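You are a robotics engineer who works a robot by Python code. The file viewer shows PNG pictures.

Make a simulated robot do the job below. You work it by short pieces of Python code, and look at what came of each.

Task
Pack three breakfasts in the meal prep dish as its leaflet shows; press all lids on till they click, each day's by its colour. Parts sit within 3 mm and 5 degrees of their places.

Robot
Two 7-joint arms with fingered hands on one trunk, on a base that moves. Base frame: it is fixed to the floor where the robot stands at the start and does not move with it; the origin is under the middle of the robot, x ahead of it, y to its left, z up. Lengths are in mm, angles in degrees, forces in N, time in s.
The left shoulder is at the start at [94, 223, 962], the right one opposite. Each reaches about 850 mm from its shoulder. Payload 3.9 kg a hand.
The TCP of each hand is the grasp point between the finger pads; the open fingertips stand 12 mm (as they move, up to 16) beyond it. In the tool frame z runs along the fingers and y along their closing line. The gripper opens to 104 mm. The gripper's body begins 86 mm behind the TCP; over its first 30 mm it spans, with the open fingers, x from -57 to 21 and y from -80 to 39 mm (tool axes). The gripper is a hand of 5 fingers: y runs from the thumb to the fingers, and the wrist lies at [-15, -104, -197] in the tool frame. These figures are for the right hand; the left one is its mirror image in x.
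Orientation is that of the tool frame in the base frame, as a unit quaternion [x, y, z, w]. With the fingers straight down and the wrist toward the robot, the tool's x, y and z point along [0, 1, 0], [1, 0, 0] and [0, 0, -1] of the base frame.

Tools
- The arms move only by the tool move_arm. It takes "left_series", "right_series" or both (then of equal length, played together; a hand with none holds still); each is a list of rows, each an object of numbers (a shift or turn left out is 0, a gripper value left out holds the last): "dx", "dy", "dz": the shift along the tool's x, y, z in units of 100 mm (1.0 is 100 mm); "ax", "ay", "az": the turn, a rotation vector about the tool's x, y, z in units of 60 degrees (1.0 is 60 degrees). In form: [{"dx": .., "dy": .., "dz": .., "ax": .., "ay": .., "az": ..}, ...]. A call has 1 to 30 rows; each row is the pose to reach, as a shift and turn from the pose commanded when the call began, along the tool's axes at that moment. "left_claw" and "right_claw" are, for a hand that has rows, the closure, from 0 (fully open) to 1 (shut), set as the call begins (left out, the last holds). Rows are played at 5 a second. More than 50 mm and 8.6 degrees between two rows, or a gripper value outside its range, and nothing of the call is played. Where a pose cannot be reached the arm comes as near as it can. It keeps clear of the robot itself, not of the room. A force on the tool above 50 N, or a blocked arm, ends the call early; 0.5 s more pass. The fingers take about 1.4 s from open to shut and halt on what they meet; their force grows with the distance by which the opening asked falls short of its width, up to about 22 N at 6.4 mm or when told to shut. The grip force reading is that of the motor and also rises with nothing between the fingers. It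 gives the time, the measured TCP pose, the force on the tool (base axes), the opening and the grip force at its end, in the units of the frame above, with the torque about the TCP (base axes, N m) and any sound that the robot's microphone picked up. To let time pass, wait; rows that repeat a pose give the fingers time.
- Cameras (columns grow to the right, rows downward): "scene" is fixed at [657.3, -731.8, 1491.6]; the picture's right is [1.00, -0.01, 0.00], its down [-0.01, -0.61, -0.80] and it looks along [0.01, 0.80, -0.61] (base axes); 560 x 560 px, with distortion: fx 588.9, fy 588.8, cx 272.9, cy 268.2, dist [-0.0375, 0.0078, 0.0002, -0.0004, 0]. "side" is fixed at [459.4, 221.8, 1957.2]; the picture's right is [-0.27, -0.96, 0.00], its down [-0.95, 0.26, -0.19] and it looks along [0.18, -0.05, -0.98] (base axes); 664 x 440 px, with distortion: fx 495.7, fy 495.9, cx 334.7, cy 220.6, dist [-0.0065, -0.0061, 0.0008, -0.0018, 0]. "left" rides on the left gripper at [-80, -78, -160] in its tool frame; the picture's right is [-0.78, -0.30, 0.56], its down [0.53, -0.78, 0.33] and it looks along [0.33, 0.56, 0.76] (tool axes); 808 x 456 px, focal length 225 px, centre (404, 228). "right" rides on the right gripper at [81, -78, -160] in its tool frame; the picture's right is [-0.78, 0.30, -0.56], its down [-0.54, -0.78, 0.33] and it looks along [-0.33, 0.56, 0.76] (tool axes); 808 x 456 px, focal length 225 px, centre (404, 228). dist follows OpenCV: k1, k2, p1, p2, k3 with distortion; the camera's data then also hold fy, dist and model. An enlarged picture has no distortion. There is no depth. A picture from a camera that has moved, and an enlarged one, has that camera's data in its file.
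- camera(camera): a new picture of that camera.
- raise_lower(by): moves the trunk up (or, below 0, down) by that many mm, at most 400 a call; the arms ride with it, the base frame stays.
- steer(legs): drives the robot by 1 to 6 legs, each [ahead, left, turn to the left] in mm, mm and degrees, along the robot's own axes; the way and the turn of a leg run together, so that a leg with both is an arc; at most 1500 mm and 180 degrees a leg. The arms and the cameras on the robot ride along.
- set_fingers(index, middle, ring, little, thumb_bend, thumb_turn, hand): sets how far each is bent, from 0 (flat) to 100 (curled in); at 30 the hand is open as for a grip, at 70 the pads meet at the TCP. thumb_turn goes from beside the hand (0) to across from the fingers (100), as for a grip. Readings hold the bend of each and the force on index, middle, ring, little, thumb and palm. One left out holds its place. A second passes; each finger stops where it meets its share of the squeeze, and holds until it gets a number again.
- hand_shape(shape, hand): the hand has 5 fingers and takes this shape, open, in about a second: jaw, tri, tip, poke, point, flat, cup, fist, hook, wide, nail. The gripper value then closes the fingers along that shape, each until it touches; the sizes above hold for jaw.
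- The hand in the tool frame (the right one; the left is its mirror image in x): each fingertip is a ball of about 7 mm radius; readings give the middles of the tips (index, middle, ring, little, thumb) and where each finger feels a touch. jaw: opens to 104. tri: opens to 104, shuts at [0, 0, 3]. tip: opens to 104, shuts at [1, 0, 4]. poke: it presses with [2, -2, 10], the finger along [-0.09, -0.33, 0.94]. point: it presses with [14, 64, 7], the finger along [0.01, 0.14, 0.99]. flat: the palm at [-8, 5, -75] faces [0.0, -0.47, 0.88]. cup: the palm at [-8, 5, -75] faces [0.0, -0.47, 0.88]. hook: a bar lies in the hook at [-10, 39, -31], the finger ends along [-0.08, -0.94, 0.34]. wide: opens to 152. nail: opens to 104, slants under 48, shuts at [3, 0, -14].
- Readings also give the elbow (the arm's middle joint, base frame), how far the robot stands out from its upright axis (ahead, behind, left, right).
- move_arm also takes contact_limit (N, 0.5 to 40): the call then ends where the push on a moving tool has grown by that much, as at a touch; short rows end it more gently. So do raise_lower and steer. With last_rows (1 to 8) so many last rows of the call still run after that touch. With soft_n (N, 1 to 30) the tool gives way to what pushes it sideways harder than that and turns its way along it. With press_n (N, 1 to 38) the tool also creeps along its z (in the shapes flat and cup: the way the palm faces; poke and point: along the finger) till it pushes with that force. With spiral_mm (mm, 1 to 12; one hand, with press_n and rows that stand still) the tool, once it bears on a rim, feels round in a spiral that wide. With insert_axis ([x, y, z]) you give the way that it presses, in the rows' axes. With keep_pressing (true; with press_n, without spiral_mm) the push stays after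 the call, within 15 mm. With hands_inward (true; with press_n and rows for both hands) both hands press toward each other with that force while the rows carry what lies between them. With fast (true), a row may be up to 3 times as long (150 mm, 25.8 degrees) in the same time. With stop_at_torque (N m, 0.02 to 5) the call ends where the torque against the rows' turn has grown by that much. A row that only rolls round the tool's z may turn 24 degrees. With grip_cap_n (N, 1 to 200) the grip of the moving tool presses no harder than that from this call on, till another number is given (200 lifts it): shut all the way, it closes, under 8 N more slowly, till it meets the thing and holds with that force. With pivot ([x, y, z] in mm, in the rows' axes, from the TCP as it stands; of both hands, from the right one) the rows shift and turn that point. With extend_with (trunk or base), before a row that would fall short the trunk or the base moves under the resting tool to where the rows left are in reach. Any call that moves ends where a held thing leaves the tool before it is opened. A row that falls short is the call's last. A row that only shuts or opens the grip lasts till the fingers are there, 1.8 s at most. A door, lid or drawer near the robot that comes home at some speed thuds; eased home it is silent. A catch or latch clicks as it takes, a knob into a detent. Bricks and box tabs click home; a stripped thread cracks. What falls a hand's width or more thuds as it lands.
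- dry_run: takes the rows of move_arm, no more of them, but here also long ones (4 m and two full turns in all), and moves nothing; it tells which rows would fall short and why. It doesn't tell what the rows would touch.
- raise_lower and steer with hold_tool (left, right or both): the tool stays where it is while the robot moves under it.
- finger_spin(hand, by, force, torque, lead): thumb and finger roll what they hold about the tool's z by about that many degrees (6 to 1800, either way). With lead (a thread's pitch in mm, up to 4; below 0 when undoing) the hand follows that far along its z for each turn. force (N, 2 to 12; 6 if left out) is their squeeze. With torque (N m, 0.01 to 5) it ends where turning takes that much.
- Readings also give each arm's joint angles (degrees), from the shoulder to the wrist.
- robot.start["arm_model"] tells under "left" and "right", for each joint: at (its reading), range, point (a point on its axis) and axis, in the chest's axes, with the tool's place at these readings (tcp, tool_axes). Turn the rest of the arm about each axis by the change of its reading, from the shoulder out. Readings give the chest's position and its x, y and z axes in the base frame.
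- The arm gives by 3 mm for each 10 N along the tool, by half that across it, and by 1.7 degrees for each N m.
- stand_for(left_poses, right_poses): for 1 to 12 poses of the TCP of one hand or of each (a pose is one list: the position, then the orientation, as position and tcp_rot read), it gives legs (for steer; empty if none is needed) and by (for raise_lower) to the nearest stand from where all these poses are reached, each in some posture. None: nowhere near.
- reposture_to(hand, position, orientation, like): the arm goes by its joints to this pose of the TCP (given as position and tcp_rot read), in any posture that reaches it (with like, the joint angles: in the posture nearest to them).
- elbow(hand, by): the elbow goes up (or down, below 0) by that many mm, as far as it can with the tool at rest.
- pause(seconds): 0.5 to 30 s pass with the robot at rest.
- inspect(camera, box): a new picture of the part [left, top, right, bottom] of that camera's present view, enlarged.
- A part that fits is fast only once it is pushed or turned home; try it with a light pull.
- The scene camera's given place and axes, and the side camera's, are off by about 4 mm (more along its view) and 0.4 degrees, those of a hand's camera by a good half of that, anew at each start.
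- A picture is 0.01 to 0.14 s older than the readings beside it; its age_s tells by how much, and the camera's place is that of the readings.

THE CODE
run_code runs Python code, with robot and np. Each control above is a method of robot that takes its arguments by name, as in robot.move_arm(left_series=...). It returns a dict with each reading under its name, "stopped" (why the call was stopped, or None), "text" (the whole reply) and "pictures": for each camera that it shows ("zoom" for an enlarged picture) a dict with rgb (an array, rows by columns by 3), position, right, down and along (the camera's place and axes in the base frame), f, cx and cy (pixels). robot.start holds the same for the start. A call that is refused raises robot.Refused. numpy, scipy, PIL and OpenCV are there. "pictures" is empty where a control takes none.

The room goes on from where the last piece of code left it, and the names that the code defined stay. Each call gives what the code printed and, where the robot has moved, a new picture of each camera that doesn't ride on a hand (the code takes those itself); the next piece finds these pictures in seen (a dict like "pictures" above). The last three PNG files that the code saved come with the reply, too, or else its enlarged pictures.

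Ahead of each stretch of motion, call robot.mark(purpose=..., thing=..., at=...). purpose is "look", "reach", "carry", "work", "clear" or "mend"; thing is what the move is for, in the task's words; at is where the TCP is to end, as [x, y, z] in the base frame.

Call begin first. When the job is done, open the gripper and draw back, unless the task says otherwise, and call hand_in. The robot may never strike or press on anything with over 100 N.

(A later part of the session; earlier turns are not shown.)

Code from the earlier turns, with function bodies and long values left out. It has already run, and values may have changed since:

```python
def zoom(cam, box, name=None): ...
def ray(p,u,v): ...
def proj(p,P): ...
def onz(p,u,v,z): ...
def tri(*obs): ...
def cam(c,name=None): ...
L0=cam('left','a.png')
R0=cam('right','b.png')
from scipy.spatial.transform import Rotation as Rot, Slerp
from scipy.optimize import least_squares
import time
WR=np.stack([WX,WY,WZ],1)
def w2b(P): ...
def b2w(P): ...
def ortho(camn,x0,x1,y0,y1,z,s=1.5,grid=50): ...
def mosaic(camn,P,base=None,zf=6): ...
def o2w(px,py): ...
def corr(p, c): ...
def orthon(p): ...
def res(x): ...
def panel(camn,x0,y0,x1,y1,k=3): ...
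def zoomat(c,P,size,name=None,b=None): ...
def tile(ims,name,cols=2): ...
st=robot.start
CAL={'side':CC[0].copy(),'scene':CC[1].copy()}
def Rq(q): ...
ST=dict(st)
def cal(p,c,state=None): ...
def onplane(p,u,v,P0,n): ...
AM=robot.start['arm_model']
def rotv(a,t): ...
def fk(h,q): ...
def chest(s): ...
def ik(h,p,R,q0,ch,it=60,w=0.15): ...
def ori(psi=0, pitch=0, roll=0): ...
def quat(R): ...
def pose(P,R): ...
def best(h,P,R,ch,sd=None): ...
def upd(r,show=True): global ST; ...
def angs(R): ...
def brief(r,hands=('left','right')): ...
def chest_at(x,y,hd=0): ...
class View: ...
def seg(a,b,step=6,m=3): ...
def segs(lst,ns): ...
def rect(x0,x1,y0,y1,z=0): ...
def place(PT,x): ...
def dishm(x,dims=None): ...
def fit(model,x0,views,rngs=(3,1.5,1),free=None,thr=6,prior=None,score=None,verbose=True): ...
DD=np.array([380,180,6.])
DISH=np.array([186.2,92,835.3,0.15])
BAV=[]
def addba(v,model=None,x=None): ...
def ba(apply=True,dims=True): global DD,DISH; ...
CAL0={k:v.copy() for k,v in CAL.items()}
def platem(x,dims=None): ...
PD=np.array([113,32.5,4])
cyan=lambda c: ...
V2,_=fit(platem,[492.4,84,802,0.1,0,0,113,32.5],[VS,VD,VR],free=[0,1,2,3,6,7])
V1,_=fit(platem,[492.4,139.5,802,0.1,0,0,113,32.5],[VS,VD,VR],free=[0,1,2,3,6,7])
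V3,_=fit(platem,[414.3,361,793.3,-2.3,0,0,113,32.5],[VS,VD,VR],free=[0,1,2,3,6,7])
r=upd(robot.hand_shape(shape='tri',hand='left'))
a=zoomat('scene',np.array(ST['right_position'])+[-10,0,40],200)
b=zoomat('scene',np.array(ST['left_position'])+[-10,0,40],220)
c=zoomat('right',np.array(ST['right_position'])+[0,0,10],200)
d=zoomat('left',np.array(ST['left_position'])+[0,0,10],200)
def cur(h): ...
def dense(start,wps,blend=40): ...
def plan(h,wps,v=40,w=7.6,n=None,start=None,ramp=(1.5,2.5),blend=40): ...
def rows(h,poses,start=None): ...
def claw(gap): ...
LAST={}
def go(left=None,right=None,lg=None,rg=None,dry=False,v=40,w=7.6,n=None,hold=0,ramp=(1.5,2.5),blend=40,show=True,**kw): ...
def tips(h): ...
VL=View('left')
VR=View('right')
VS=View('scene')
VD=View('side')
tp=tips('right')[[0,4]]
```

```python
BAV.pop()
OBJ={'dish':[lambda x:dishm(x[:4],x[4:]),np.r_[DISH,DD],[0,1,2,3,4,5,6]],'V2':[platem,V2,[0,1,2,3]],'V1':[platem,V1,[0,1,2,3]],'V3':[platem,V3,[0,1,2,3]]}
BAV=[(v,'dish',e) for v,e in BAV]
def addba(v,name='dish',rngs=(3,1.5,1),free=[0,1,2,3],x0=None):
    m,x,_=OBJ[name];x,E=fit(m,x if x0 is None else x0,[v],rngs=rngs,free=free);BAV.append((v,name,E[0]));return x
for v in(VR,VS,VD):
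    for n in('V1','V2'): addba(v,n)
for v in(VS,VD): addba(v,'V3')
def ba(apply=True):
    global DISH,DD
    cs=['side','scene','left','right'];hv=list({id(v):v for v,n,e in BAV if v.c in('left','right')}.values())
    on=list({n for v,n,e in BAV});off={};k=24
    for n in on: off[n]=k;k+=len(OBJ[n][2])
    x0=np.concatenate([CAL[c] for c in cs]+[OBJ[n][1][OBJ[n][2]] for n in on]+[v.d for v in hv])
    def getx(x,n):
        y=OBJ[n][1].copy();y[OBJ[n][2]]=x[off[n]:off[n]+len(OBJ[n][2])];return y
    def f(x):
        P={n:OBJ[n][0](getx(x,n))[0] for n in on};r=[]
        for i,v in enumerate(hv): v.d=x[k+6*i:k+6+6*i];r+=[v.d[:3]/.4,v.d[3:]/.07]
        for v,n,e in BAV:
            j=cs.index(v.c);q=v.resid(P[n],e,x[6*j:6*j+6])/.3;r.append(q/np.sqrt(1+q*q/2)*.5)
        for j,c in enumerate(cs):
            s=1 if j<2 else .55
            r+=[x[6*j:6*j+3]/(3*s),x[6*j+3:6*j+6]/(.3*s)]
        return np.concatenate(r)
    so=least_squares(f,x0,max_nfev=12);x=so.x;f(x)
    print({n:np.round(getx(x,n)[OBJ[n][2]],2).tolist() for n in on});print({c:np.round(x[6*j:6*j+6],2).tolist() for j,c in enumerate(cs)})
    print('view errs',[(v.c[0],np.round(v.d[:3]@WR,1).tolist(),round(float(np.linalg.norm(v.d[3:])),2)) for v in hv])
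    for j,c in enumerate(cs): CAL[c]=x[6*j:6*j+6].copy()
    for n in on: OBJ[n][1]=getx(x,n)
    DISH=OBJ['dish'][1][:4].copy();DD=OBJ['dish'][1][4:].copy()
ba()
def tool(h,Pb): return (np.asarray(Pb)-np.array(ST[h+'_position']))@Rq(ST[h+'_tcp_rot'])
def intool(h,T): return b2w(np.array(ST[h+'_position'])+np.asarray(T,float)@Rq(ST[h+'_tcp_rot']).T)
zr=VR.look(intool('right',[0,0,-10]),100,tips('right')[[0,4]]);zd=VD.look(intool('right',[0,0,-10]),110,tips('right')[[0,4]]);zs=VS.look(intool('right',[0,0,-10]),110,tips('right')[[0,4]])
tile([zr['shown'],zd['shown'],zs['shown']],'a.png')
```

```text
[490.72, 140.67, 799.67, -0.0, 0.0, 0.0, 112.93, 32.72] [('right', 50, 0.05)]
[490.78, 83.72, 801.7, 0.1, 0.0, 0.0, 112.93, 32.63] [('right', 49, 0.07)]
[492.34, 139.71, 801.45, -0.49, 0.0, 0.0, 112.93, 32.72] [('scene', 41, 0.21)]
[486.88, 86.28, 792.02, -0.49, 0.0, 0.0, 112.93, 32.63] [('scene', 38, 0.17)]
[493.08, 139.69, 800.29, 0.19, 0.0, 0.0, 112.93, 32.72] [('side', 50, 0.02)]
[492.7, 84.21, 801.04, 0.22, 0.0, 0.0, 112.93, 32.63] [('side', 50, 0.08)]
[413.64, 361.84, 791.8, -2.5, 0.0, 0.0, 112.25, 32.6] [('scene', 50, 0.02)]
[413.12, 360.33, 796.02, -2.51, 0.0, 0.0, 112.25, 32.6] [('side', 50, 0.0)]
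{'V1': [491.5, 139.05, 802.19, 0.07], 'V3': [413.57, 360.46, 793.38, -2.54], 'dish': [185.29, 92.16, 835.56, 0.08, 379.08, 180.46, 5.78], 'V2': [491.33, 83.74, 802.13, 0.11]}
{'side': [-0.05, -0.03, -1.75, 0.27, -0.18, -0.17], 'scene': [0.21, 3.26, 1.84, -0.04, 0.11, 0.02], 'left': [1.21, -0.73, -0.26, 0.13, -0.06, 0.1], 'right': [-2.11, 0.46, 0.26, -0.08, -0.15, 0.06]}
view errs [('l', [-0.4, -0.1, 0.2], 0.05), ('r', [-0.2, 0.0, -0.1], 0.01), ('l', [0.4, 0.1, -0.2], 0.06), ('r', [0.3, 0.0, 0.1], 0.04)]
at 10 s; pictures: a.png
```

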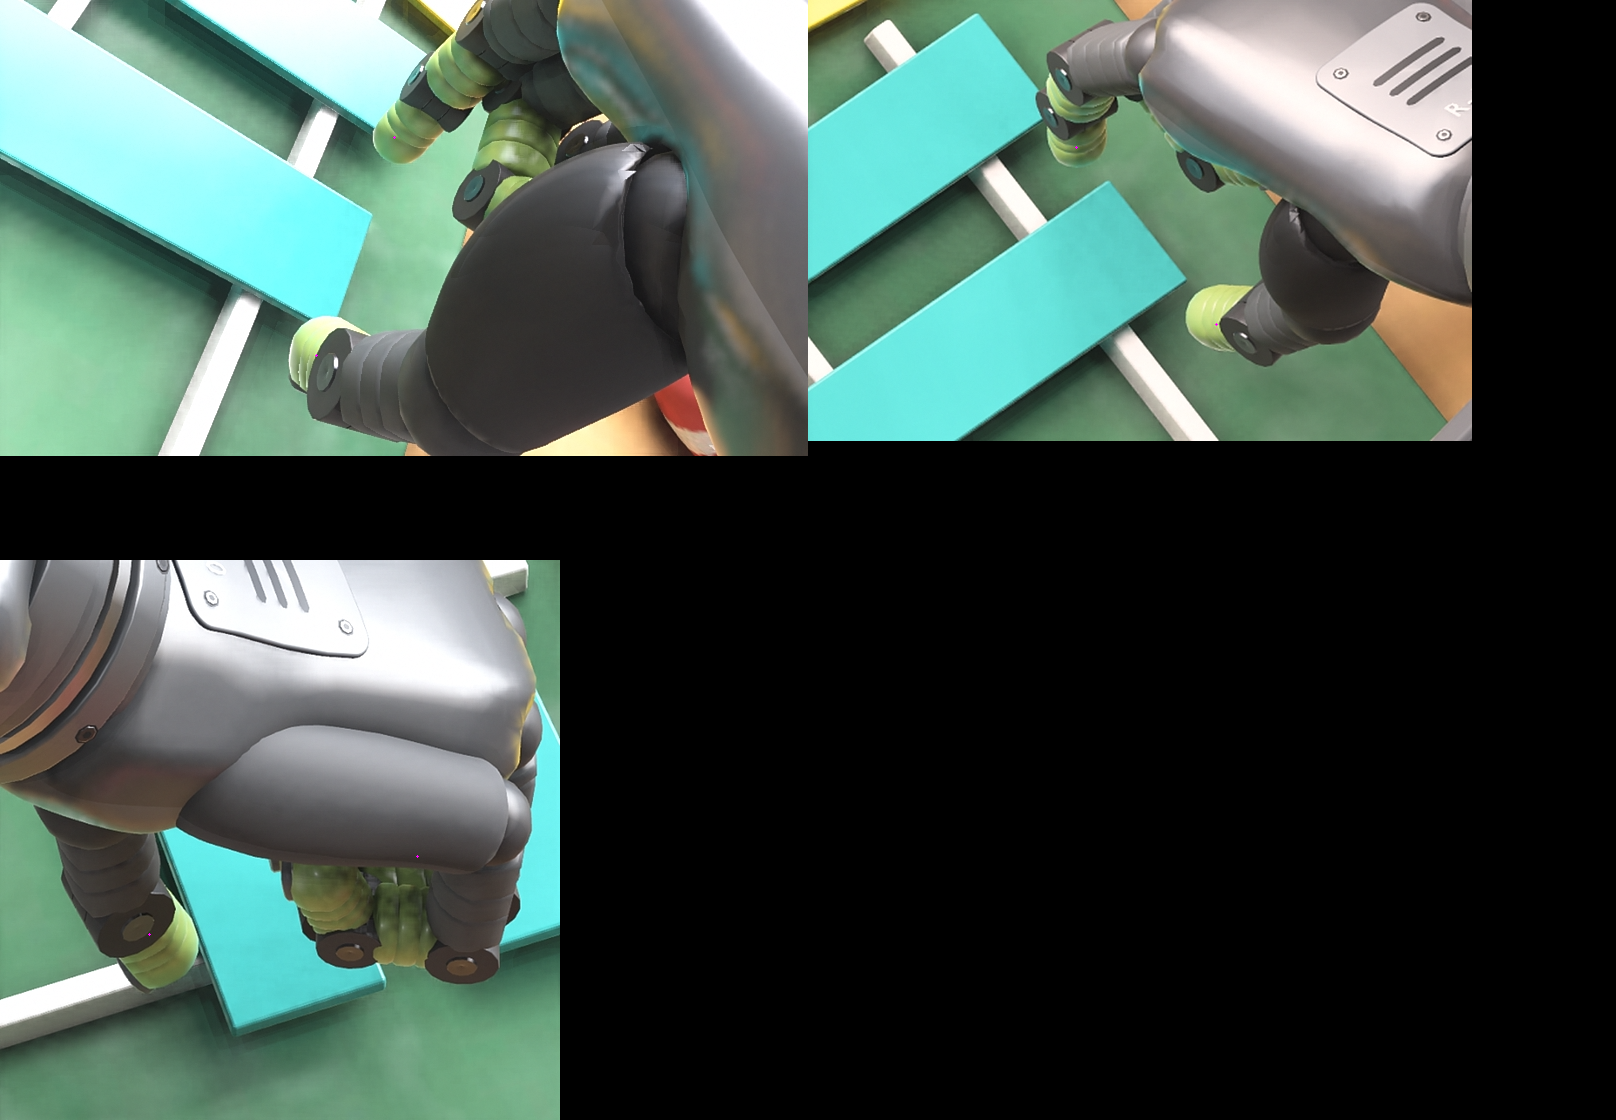

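```python
for nm,a,b in [('thumbIP',(326,373),(436,339)),('DIP',(415,78),(238,113)),('PIP',(472,17),(254,78)),('midDIP',(474,188),(384,170)),('thtip',(320,347),(405,316)),('itip',(398,140),(270,143))]:
    X,e=tri((zr,*a),(zd,*b));print(nm,tool('right',X),e)
R=Rq(ST['right_tcp_rot']);p0=np.array(ST['right_position'])
for nm,px,x in [('thumbIP outer',(138,368),-9),('littlePIP',(461,406),-50),('littleDIP',(348,392),-48)]:
    print(nm,tool('right',onplane(zs,*px,p0+R[:,0]*x,R[:,0])))
for pt in [(150,428),(197,385)]: print(tool('right',onplane(zs,*pt,p0,R[:,0])))
# rails
for pt in [(232,284),(262,296),(310,108),(337,115)]: print(b2w(onz(zr,*pt,798)))
```

```text
thumbIP [  4.8 -35.6 -13.3] [0.1, 0.1]
DIP [ 5.3 39.1 -6.4] [0.2, 0.2]
PIP [  9.4  42.3 -32.6] [0.0, 0.0]
midDIP [ -3.2   5.4 -31.9] [0.4, 0.4]
thtip [ -0.6 -26.6   3.7] [0.3, 0.3]
itip [-1.9 28.8  5.2] [0.0, 0.0]
thumbIP outer [ -9.  -33.5 -15.4]
littlePIP [-50.   17.  -37.8]
littleDIP [-48.   -4.7 -50.5]
[ -0.  -29.   21.2]
[ -0.  -18.9  11.2]
[521.1  67.  798. ]
[529.2  67.9 798. ]
[521.2 119.5 798. ]
[529.3 122.3 798. ]
at 10 s; pictures: none, as the robot has not moved
```

```python
robot.mark(purpose='reach',thing='near divider on the rails',at=list(w2b([537.5,81,804])))
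go(right=[([537.5,81,804],ori(0))],v=10,contact_limit=4)
go(right=[],rg=0,n=1,grip_cap_n=12)
print(ST['right_fingertips'],[ (k,v) for k,v in ST.items() if 'touch' in k])
VR=View('right');VD=View('side')
x,_=fit(platem,OBJ['V2'][1],[VR,VD],free=[0,1,2,3,4,5])
tile([VR.look(intool('right',[10,0,-5]),90)['shown'],VD.look(intool('right',[10,0,-5]),110)['shown']],'a.png')
```

```text
t 12.0 stopped: None {}
  right [537.5  83.6 804.9] [0.  0.  0.2] F [ 0.3 -0.6  0.5] gap 39.8 grip 0.0 ff [0.0, 0.0, 0.0, 0.0, 0.0, 0.0] q [ 71  83 -97 120  37 -43  63]
  >> ["right joints allow a turn about the tool's z of: [130.0, -20.0]"]
t 13.3 stopped: None {}
  right [537.2  83.5 805.1] [0.  0.  0.2] F [ 0.5 -0.8 -1. ] gap 27.3 grip 11.9 ff [11.6, 0.0, 0.0, 0.0, 11.7, 0.0] q [ 71  83 -97 120  36 -43  63]
  >> ['left_mean force: [-0.14, 0.12, 0.29]', 'right_mean force: [-0.01, -0.02, 0.14]', 'right_touch: [[0.0, 15.2, 3.9], -, -, -, [-0.2, -17.2, 3.4]]', "right joints allow a turn about the tool's z of: [130.0, -20.0]"]
[[0.2, 20.1, 3.9], [-10.0, -3.9, -52.4], [-25.1, -6.7, -60.1], [-36.1, -8.1, -65.9], [0.4, -21.6, 2.5]] [('right_touch', [[0.0, 15.2, 3.9], None, None, None, [-0.2, -17.2, 3.4]])]
[490.8, 83.63, 804.83, 0.59, 0.05, -1.02, 112.93, 32.63] [('right', 49, 0.09), ('side', 49, 0.08)]
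at 13 s; pictures: scene, side, a.png
```

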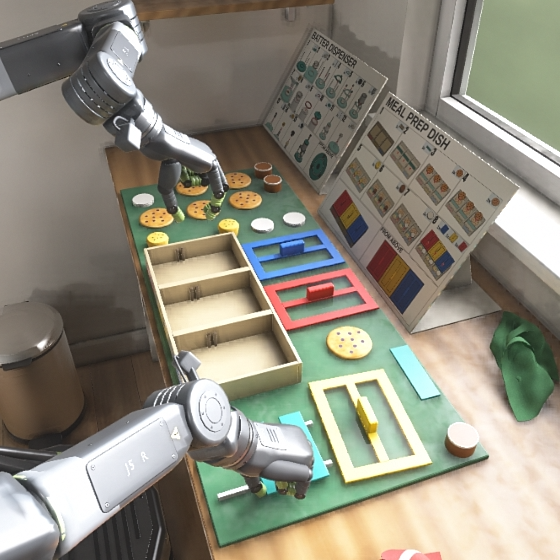

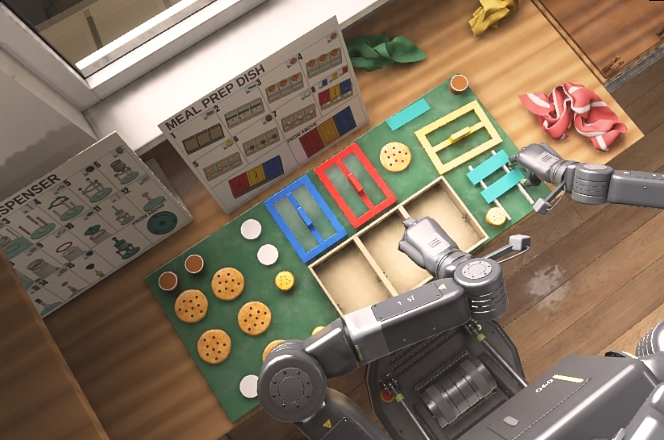

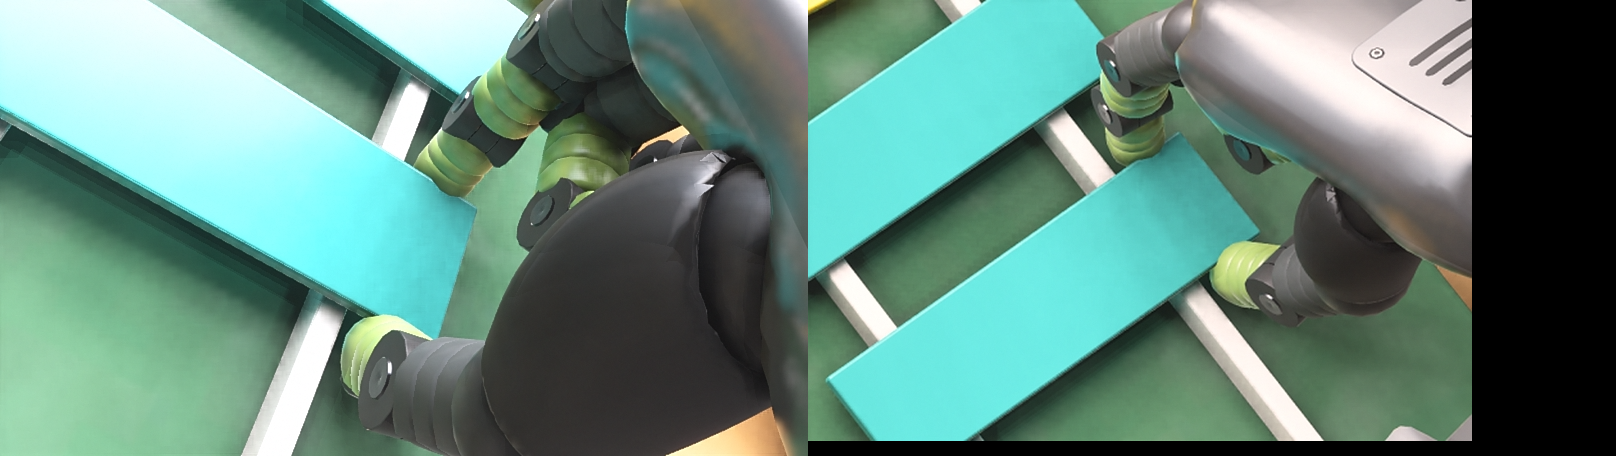

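```python
for v,n,e in BAV:
    if v.c in('left','right') and n in('dish','V2'):
        R=Rq(v.state[v.c+'_tcp_rot']);print(v.c,v.tm,(v.b['position']-np.array(v.state[v.c+'_position']))@R, R.T@v.b['along']*100)
R=Rq(ST['right_tcp_rot']);print((VR.b['position']-np.array(ST['right_position']))@R)
def Tof(x): # object pose (work frame) -> base position, base rotation
    return w2b(x[:3]),WR@Rot.from_euler('ZYX',[x[3],x[4],x[5]],degrees=True).as_matrix()
def xof(p,R,rest=()):
    a=Rot.from_matrix(WR.T@R).as_euler('ZYX',degrees=True);return np.r_[b2w(p),a,rest]
def grab(h,x):
    p,R=Tof(x);Rt=Rq(ST[h+'_tcp_rot']);return Rt.T@(p-np.array(ST[h+'_position'])),Rt.T@R
def held(h,G,rest=()):
    Rt=Rq(ST[h+'_tcp_rot']);return xof(np.array(ST[h+'_position'])+Rt@G[0],Rt@G[1],rest)
def tcpfor(G,x):
    p,R=Tof(x);Rt=R@G[1].T;return b2w(p-Rt@G[0]),Rt
GR=grab('right',x);print(GR[0])
HO=np.array([230,68,955,0,0,90])
pH,RH=tcpfor(GR,HO);print(pH,angs(RH))
wp=[([537,83,850],ori(0)),([390,70,945],ori(0,60)),(pH,RH)]
r=go(right=wp,dry=True)
```

```text
left 5.1 [ -80.8  -76.9 -159.8] [33.5 55.5 76.2]
right 5.1 [  80.9  -78.1 -160.1] [-33.4  55.8  76. ]
left 10.3 [ -80.8  -76.6 -159.4] [33.5 55.6 76.1]
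right 10.3 [  80.8  -77.2 -159.4] [-33.5  55.5  76.2]
[  81.3  -78.  -159. ]
[46.4  0.1  0.4]
[276.4  67.7 954.4] [ 0.1 91.   0.6]
16 rows; every row is in reach
right fingertips at the last pose, as now bent (base frame): [[569.0, -46.0, 972.0], [519.0, -72.0, 948.0], [517.0, -89.0, 944.0], [515.0, -102.0, 943.0], [569.0, -45.0, 930.0]]
at 13 s; pictures: scene, side
```

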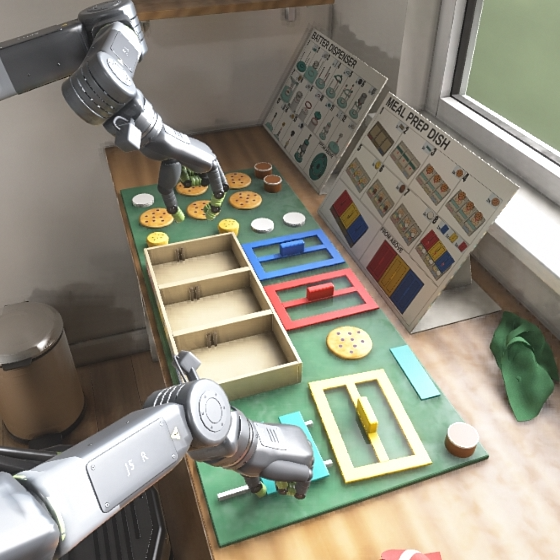

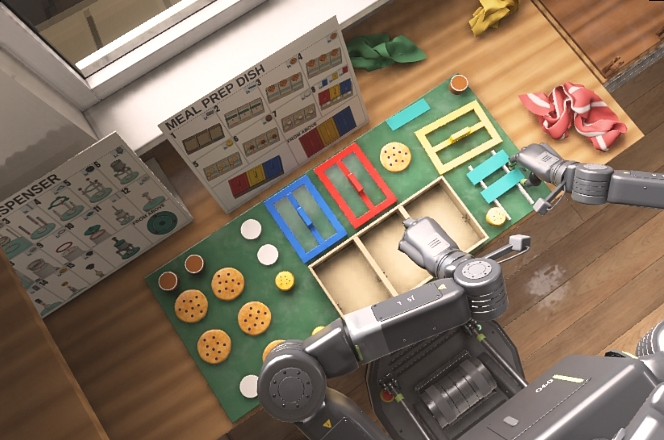

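```python
MT={}
for h,p in(('left',L0),('right',R0)):
    R=Rq(st[h+'_tcp_rot']);Cm=np.stack([orthon(p)[k] for k in('right','down','along')],1)
    MT[h]=(R.T@(p['position']-np.array(st[h+'_position'])),R.T@Cm);print(MT[h][0])
def frompic(h,p):
    Cm=np.stack([orthon(p)[k] for k in('right','down','along')],1);R=Cm@MT[h][1].T
    ST[h+'_position']=list(p['position']-R@MT[h][0]);ST[h+'_tcp_rot']=list(quat(R))
_cam=cam
def cam(c,name=None):
    p=_cam(c,name)
    if c in MT: frompic(c,p)
    return p
def settle(hands=('left','right'),show=True):
    time.sleep(.6)
    for h in hands:
        cam(h)
        if show: print('  settled',h,cur(h)[0],angs(cur(h)[1]))
settle()
robot.mark(purpose='carry',thing='divider, upright to the left hand',at=list(w2b(pH)))
r=go(right=wp)
settle()
VR=View('right');VL=View('left');VS=View('scene');VD=View('side')
xp=held('right',GR,PD[:2]);print(xp)
x,_=fit(platem,xp,[VR],free=[0,1,2,3,4,5])
pts=platem(x)[0]
tile([VR.look(x[:3],130,pts)['shown'],VL.look(x[:3],150,pts)['shown'],VS.look(x[:3],220,pts)['shown'],VD.look(x[:3],250,pts)['shown']],'a.png')
```

```text
[ -80.5  -77.4 -159.1]
[  81.7  -79.  -160. ]
  settled left [ 199.5   69.8 1022.5] [-0.  -0.3  0.2]
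  settled right [537.4  84.6 804. ] [ 0.2 -0.1  0.1]
t 15.8 stopped: None {}
  right [443.   75.  909.8] [-0.2 39.4 -0.1] F [-0.2 -0.5  0.1] gap 27.4 grip 11.5 ff [11.5, 0.0, 0.0, 0.0, 11.5, 0.0] q [  66   81 -106  144  -32  -69  106]
  >> ['right_touch: [[0.3, 16.1, 4.0], -, -, -, [1.1, -17.2, 3.1]]', 'right hand out of reach, approached as far as the arm can: row 8 (row 8: joint 4 at its end (1 is at the shoulder); short by 12.0 mm and 3.0 degrees)', "right joints allow a turn about the tool's z of: [0.0, -50.0]"]
  settled left [ 199.4   69.9 1022.5] [-0.  -0.2  0.2]
  settled right [442.4  76.1 910.6] [-0.1 39.2 -0. ]
[396.   76.5 910.3   0.3  -0.5  38.2 113.   32.5]
[398.94, 66.94, 912.71, 10.69, 4.99, 43.12, 113.0, 32.5] [('right', 43, 0.22)]
at 16 s; pictures: scene, side, a.png
```

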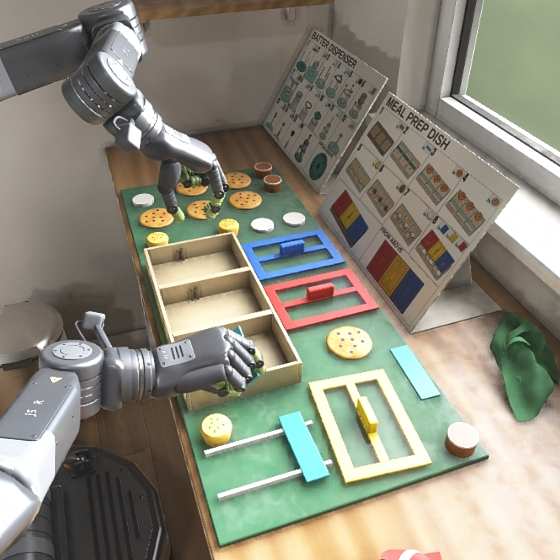

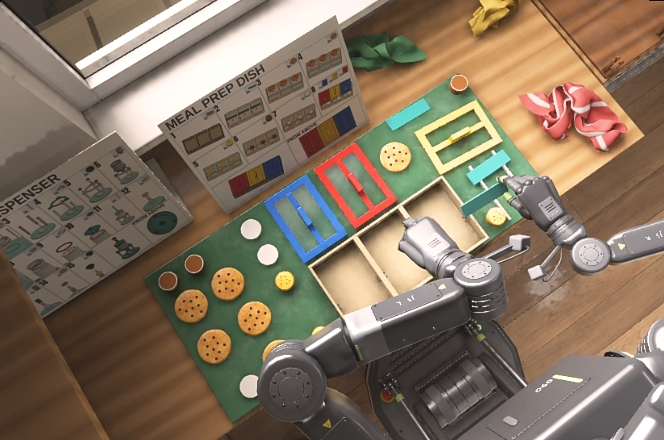

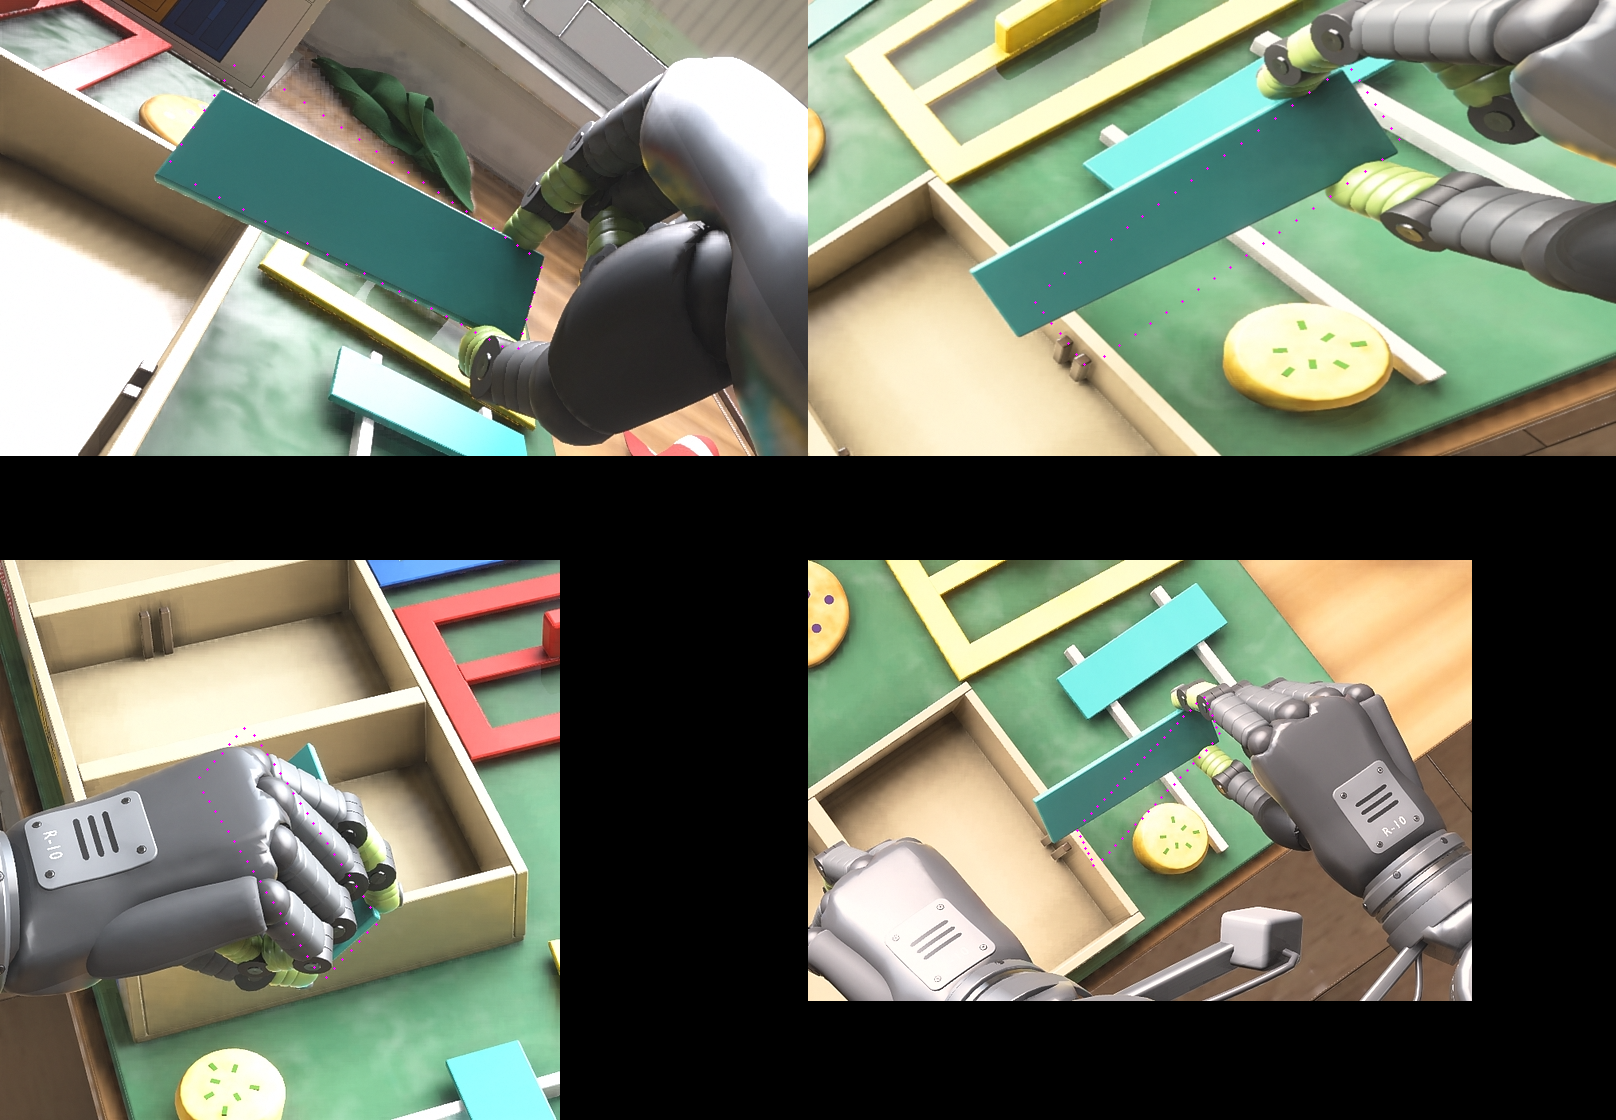

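```python
MT['right']=(np.array([81.1,-78.2,-159.8]),MT['right'][1]);MT['left']=(np.array([-80.5,-77.5,-159.6]),MT['left'][1])
q4s=np.arange(20,150,1.);dist4=[]
for q4 in q4s:
    q=AM['right']['at'].copy();q[3]=q4;pts=fk('right',q)[2];dist4.append(np.linalg.norm(pts[5]-pts[1]))
dist4=np.array(dist4)
def q4of(h,p,R):
    c,A=chest(ST);sh=c+A@AM[h]['point'][1];w=w2b(p)+R@np.array([-15 if h=='right' else 15,-104,-197.])
    return np.interp(-np.linalg.norm(w-sh),-dist4,q4s)
def chk(h,wps,**k):
    ps=plan(h,wps,**k);q=np.array(ST[h+'_joint angles']);out=[]
    for p,R in ps:
        q,e,m,el=ik(h,w2b(p),R,q,chest(ST),it=14,w=.03);out.append((round(q4of(h,p,R)),round(m) if e<1.5 else 'X'))
    print(h,out,np.round(q).astype(int),'elbow',b2w(el))
print(q4of('right',*cur('right')),ST['chest position'],b2w(ST['chest position']))
x,_=fit(platem,xp,[VR,VL,VD],free=[0,1,2,3,4,5],rngs=(5,3,1.5,1))
GR=grab('right',x);print(GR[0],Rot.from_matrix(GR[1]).as_euler('ZYX',degrees=True))
HO=np.array([225,130,955,0,0,90])
pH,RH=tcpfor(GR,HO);print(pH,angs(RH))
wp=[([380,125,935],ori(0,60)),(pH,RH)]
chk('right',wp)
chk('left',[([225,130,972],ori(0))])
tile([VR.look(x[:3],130,platem(x)[0])['shown'],VL.look(x[:3],150,platem(x)[0])['shown']],'a.png')
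```

```text
143.51217158536772 [148.1, -79.8, 1152.6] [ 175.  -339.2 1152.6]
[395.67, 78.35, 904.3, -3.33, -6.61, 41.49, 113.0, 32.5] [('right', 49, 0.22), ('left', 43, 0.1), ('side', 50, 0.11)]
[46.8 -2.2  6.2] [ 178.3    7.1 -178. ]
[272.2 129.7 955.9] [ 7.1 88.   1.9]
right [(143, 1), (140, 4), (136, 8), (132, 12), (128, 16), (123, 21), (118, 26), (114, 26), (113, 26)] [ 46  40 -96 113 -86 -89 113] elbow [ 590.9 -118.1  956.1]
left [(116, 18), (112, 21), (108, 24), (105, 26), (104, 27)] [100  11 -94 104  59 -88  95] elbow [ -92.4   19.8 1188.8]
at 16 s; pictures: a.png
```

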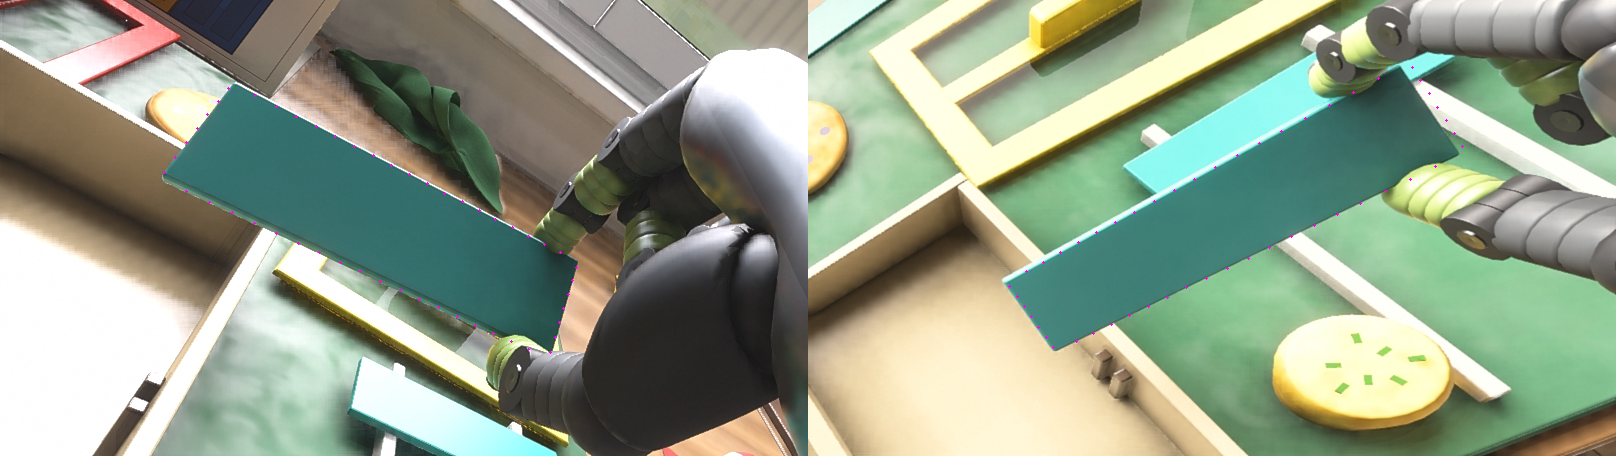

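```python
def boxm(x,dims=None,ns=(18,7,1)):
    # x: middle of the box; edges with their two face normals
    a,b,c=(PD if dims is None else dims)/2
    L=[];N=[];n=[]
    for s in(-1,1):
        for t in(-1,1):
            L+=[((-a,s*b,t*c),(a,s*b,t*c)),((s*a,-b,t*c),(s*a,b,t*c))];n+=[ns[0],ns[1]]
            N+=[[(0,s,0),(0,0,t)]]*ns[0]+[[(s,0,0),(0,0,t)]]*ns[1]
    P,T=place(segs(L,n),x);R=Rot.from_euler('ZYX',x[3:6],degrees=True).as_matrix()
    return P,T,np.array(N,float)@R.T
_edges=View.edges
def edges2(s,P,T,N=None,**k):
    e=_edges(s,P,T,**k)
    if N is not None:
        d=np.einsum('nij,nj->ni',N,b2w(s.cp()['position'])-P);e['ok']&=(d[:,0]*d[:,1]<0)
    return e
View.edges=edges2
def vis(v,M):
    if len(M)<3: return M[0]
    d=np.einsum('nij,nj->ni',M[2],b2w(v.cp()['position'])-M[0]);return M[0][d[:,0]*d[:,1]<0]
PD=np.array([112.8,32.6,3.6])
GR=(GR[0]-GR[1][:,2]*1.8,GR[1])
HO=np.array([225,130,968,0,0,90])
pH,RH=tcpfor(GR,HO)
wp=[([380,125,945],ori(0,60)),(pH,RH)]
robot.mark(purpose='carry',thing='divider, upright to the left hand',at=list(w2b(pH)))
r=go(right=wp,left=[([223,130,1012],ori(0))])
settle()
VR=View('right');VL=View('left');VS=View('scene');VD=View('side')
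xp=held('right',GR);print(xp)
x,_=fit(boxm,xp,[VR,VL],rngs=(5,3,1.5,1))
tile([v.look(x[:3],s,vis(v,boxm(x)))['shown'] for v,s in((VR,130),(VL,150),(VS,220),(VD,250))],'a.png')
```

```text
t 18.1 stopped: None {}
  left [ 224.9  131.1 1010.6] [-0.2  0.1  0.1] F [-0.4  0.3 -0.3] gap 29.5 grip 0.0 ff [0.0, 0.0, 0.0, 0.0, 0.0, 0.1] q [101  11 -87 104  61 -94  91]
  right [270.4 124.9 967.3] [ 7.  88.3  1.7] F [-1.1  0.2 -0.7] gap 27.7 grip 12.5 ff [11.8, 0.0, 0.0, 0.0, 12.1, 0.0] q [  56   39 -106  115  -82  -96  112]
  >> ['right_touch: [[1.6, 16.1, 3.2], -, -, -, [1.3, -16.7, 3.8]]', "left joints allow a turn about the tool's z of: [190.0, -110.0]", "right joints allow a turn about the tool's z of: [150.0, -230.0]"]
  settled left [ 225.   130.2 1010.6] [-0.1  0.  -0. ]
  settled right [272.1 126.6 968.4] [ 7.  88.2  1.6]
[224.9 128.8 967.3  -0.1  -0.3  90.2]
[223.78, 127.1, 970.45, -1.62, 3.34, 86.53] [('right', 49, 0.18), ('left', 25, 0.27)]
at 18 s; pictures: scene, side, a.png
```

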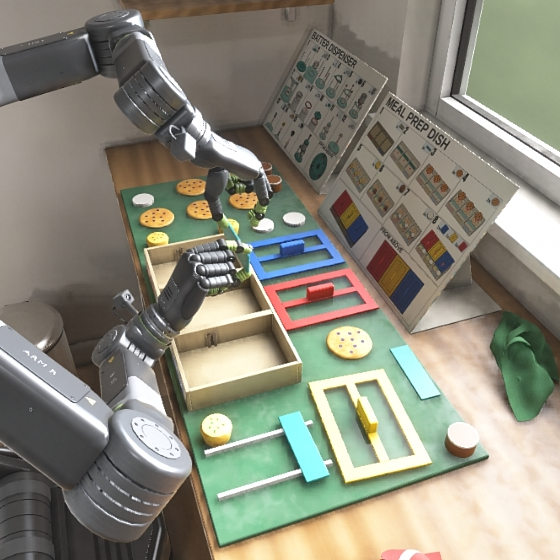

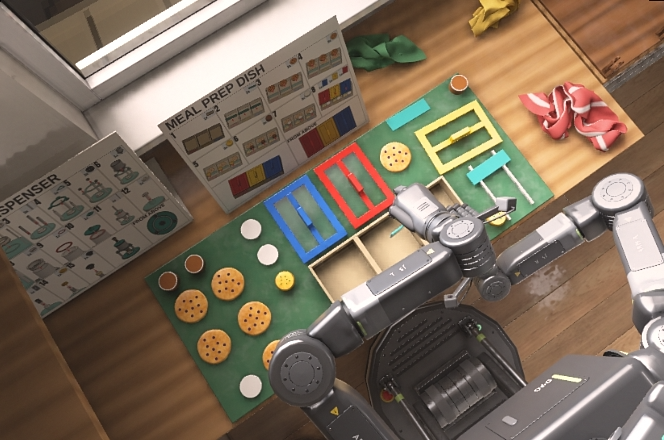

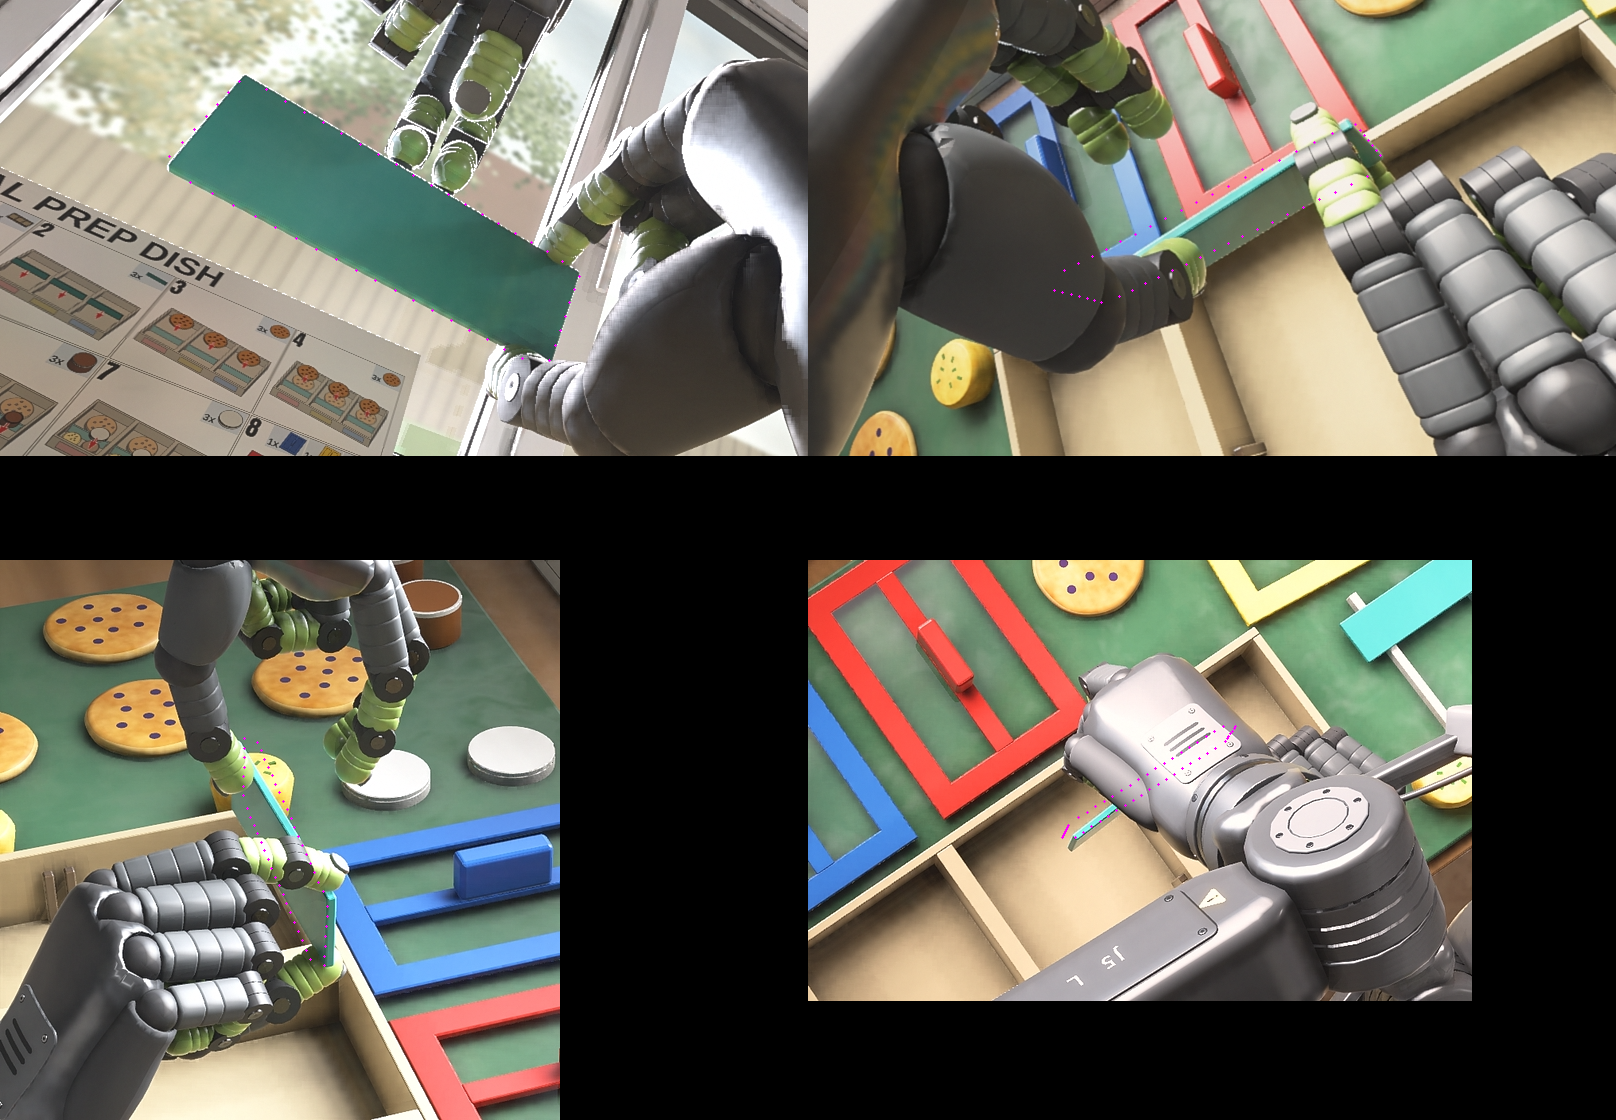

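```python
from scipy.ndimage import gaussian_filter
def snap(model,x0,sig,views,size=150,it=14,ns=250,seed=0,cap=25):
    x0=np.array(x0,float);sig=np.array(list(sig)+[0]*(len(x0)-len(sig)),float);M=model(x0);D=[]
    for v in views:
        z=v.look(M[0].mean(0),size);mmpp=((w2b(M[0].mean(0))-z['position'])@z['along'])/z['f']
        u=proj(z,w2b(M[0]));t=proj(z,w2b(M[0]+M[1]))-u;n=np.stack([-t[:,1],t[:,0]],1);n/=np.linalg.norm(n,axis=1)[:,None]
        m=np.ones(len(u),bool)
        if len(M)>2:
            d=np.einsum('nij,nj->ni',M[2],b2w(z['position'])-M[0]);m=d[:,0]*d[:,1]<0
        G=[]
        for s in(1.2,.6,.3):
            s=max(s/mmpp,.8);im=z['rgb'].astype(np.float32)
            G.append((gaussian_filter(im,(s,s,0),order=(0,1,0))*s*2.5,gaussian_filter(im,(s,s,0),order=(1,0,0))*s*2.5))
        D.append((z,n[m],m,G))
    rs=np.random.RandomState(seed);mu=x0.copy();C=np.diag(sig**2)
    for k in range(it):
        X=rs.multivariate_normal(mu,C,ns);X[0]=mu;P=np.array([model(x)[0] for x in X]);S=np.zeros(ns)
        for z,n,m,G in D:
            u=np.round(proj(z,w2b(P[:,m]))).astype(int);H,W=z['rgb'].shape[:2]
            ok=(u[...,0]>=0)&(u[...,0]<W)&(u[...,1]>=0)&(u[...,1]<H);a=np.clip(u[...,0],0,W-1);b=np.clip(u[...,1],0,H-1)
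            gx,gy=G[min(2,k*3//it)];gx=gx[b,a];gy=gy[b,a]
            gn=np.linalg.norm(gx*n[:,0,None]+gy*n[:,1,None],axis=-1);gt=np.linalg.norm(-gx*n[:,1,None]+gy*n[:,0,None],axis=-1)
            g=np.maximum(gn-1.5*gt,0);S+=(ok*g/(g+cap)).sum(1)
        S-=.15*(((X-x0)/np.where(sig>0,sig,1))**2).sum(1)
        e=X[np.argsort(-S)[:ns//10]];mu=e.mean(0);C=.7*np.cov(e.T)+.3*C*.6
    return mu,S.max()
t0=time.time()
for sd_ in range(3):
    x,s=snap(boxm,xp,[2,2,2,3,3,3],[VR,VL,VS,VD],seed=sd_);print(x,s)
x,_=fit(boxm,x,[VR,VL,VS,VD],rngs=(1,.7));print(time.time()-t0)
tile([v.look(x[:3],s,vis(v,boxm(x)))['shown'] for v,s in((VR,130),(VL,150),(VS,120),(VD,150))],'a.png')
print(tips('left'))
```

```text
[223.5 125.  969.6   1.6   2.2  87.1] 77.13384639547364
[225.5 125.1 969.4   1.6   2.3  86.8] 69.95920207913754
[223.4 124.9 969.5   1.6   2.2  87.2] 75.4661431284919
[224.09, 124.8, 969.52, 1.58, 2.21, 86.2] [('right', 47, 0.13), ('left', 30, 0.4), ('scene', 43, 0.26), ('side', 28, 0.32)]
29.342607498168945
[[ 232.8  152.6 1007. ]
 [ 217.1  152.1 1006.1]
 [ 199.8  121.4 1067. ]
 [ 188.8  122.3 1071.8]
 [ 225.   106.8 1006.9]]
at 18 s; pictures: a.png
```

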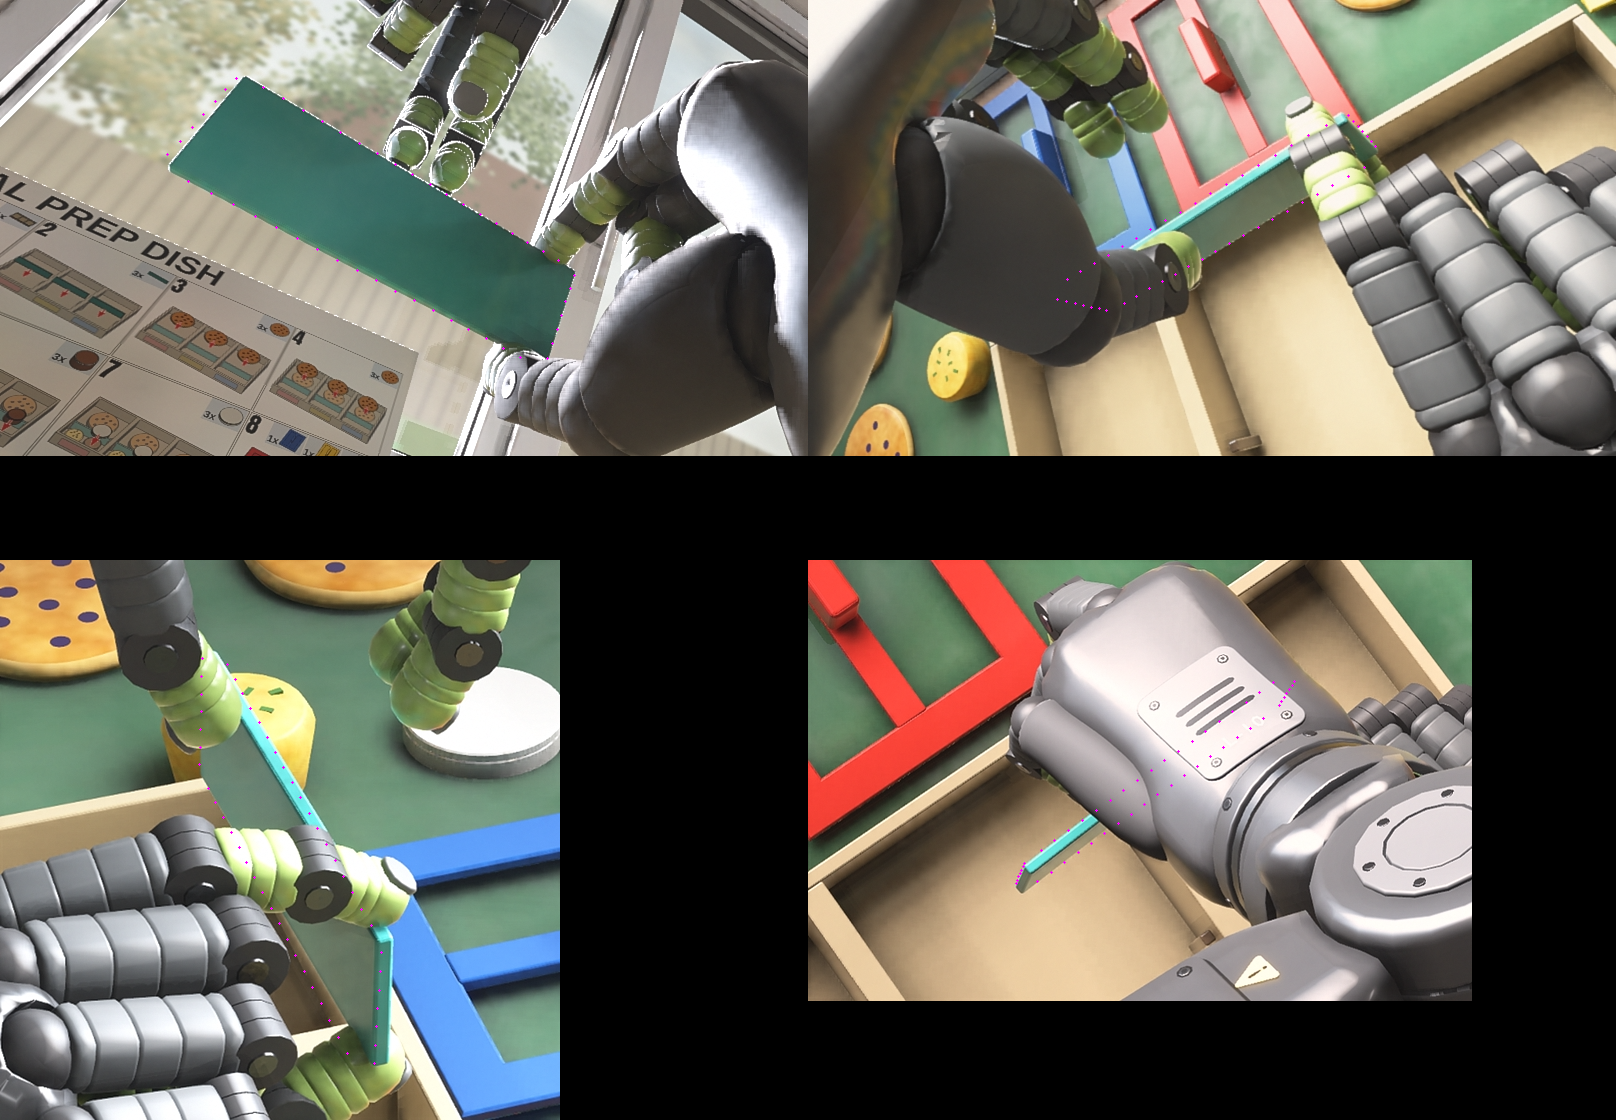

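```python
Rpl=np.array([[-1,0,0],[0,0,-1],[0,-1,0.]])  # plate axes in the tool frame
GLn=(np.array([0,-.5,12.3]),Rpl)
xx=x.copy();xx[0]=224.5;xx[5]=88
pL,RL=tcpfor(GLn,xx);print(pL,angs(RL))
robot.mark(purpose='reach',thing='upright divider in the right hand',at=list(w2b(pL)))
go(left=[(pL,RL)],v=10,contact_limit=4)
go(left=[],lg=0,n=1,grip_cap_n=15)
settle()
print(ST['left_fingertips'],ST['right_finger forces'],ST['right_ft_force'])
VR=View('right');VL=View('left');VS=View('scene')
tile([v.look(x[:3],s,vis(v,boxm(x)))['shown'] for v,s in((VR,130),(VL,150),(VS,120))],'a.png')
```

```text
[224.9 125.7 981.8] [ 1.6 -2.   2.2]
t 19.8 stopped: None {}
  left [223.3 124.3 983.8] [ 1.6 -1.8  2.1] F [ 0.3 -0.3 -0.1] gap 29.5 grip 0.1 ff [0.0, 0.0, 0.0, 0.1, 0.0, 0.0] q [ 99   9 -90 103  61 -94  93]
  >> ['right_touch: [[1.4, 15.9, 4.1], -, -, -, [0.8, -16.9, 2.9]]', "left joints allow a turn about the tool's z of: [180.0, -100.0]"]
t 21.6 stopped: None {}
  left [224.9 126.2 983.8] [ 1.8 -1.8  2.1] F [-0.9  0.6 -0.2] gap 0.0 grip 14.9 ff [12.4, 4.4, 0.1, 0.0, 15.0, 0.0] q [ 99   9 -90 102  61 -94  93]
  >> ['left_mean force: [0.69, 0.31, 0.19]', 'left_touch: [[-9.2, -1.1, 3.9], [8.5, -3.2, 2.6], -, -, [0.1, -5.6, 3.0]]', 'right_mean force: [-0.69, -0.31, -0.18]', 'right_touch: [[1.1, 15.9, 4.3], -, -, -, [-0.3, -17.1, 3.0]]', "left joints allow a turn about the tool's z of: [180.0, -100.0]"]
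  settled left [225.5 126.  983.1] [ 1.8 -1.8  1.9]
  settled right [271.  125.1 968.1] [ 7.1 88.2  1.6]
[[-8.9, 3.0, 4.5], [8.2, 2.5, 1.7], [24.8, -6.9, -59.9], [36.6, -6.6, -65.8], [-1.0, -11.0, 3.3]] [11.6, 0.0, 0.0, 0.1, 11.6, 0.0] [-1.5, -1.7, 0.4]
at 22 s; pictures: scene, side, a.png
```

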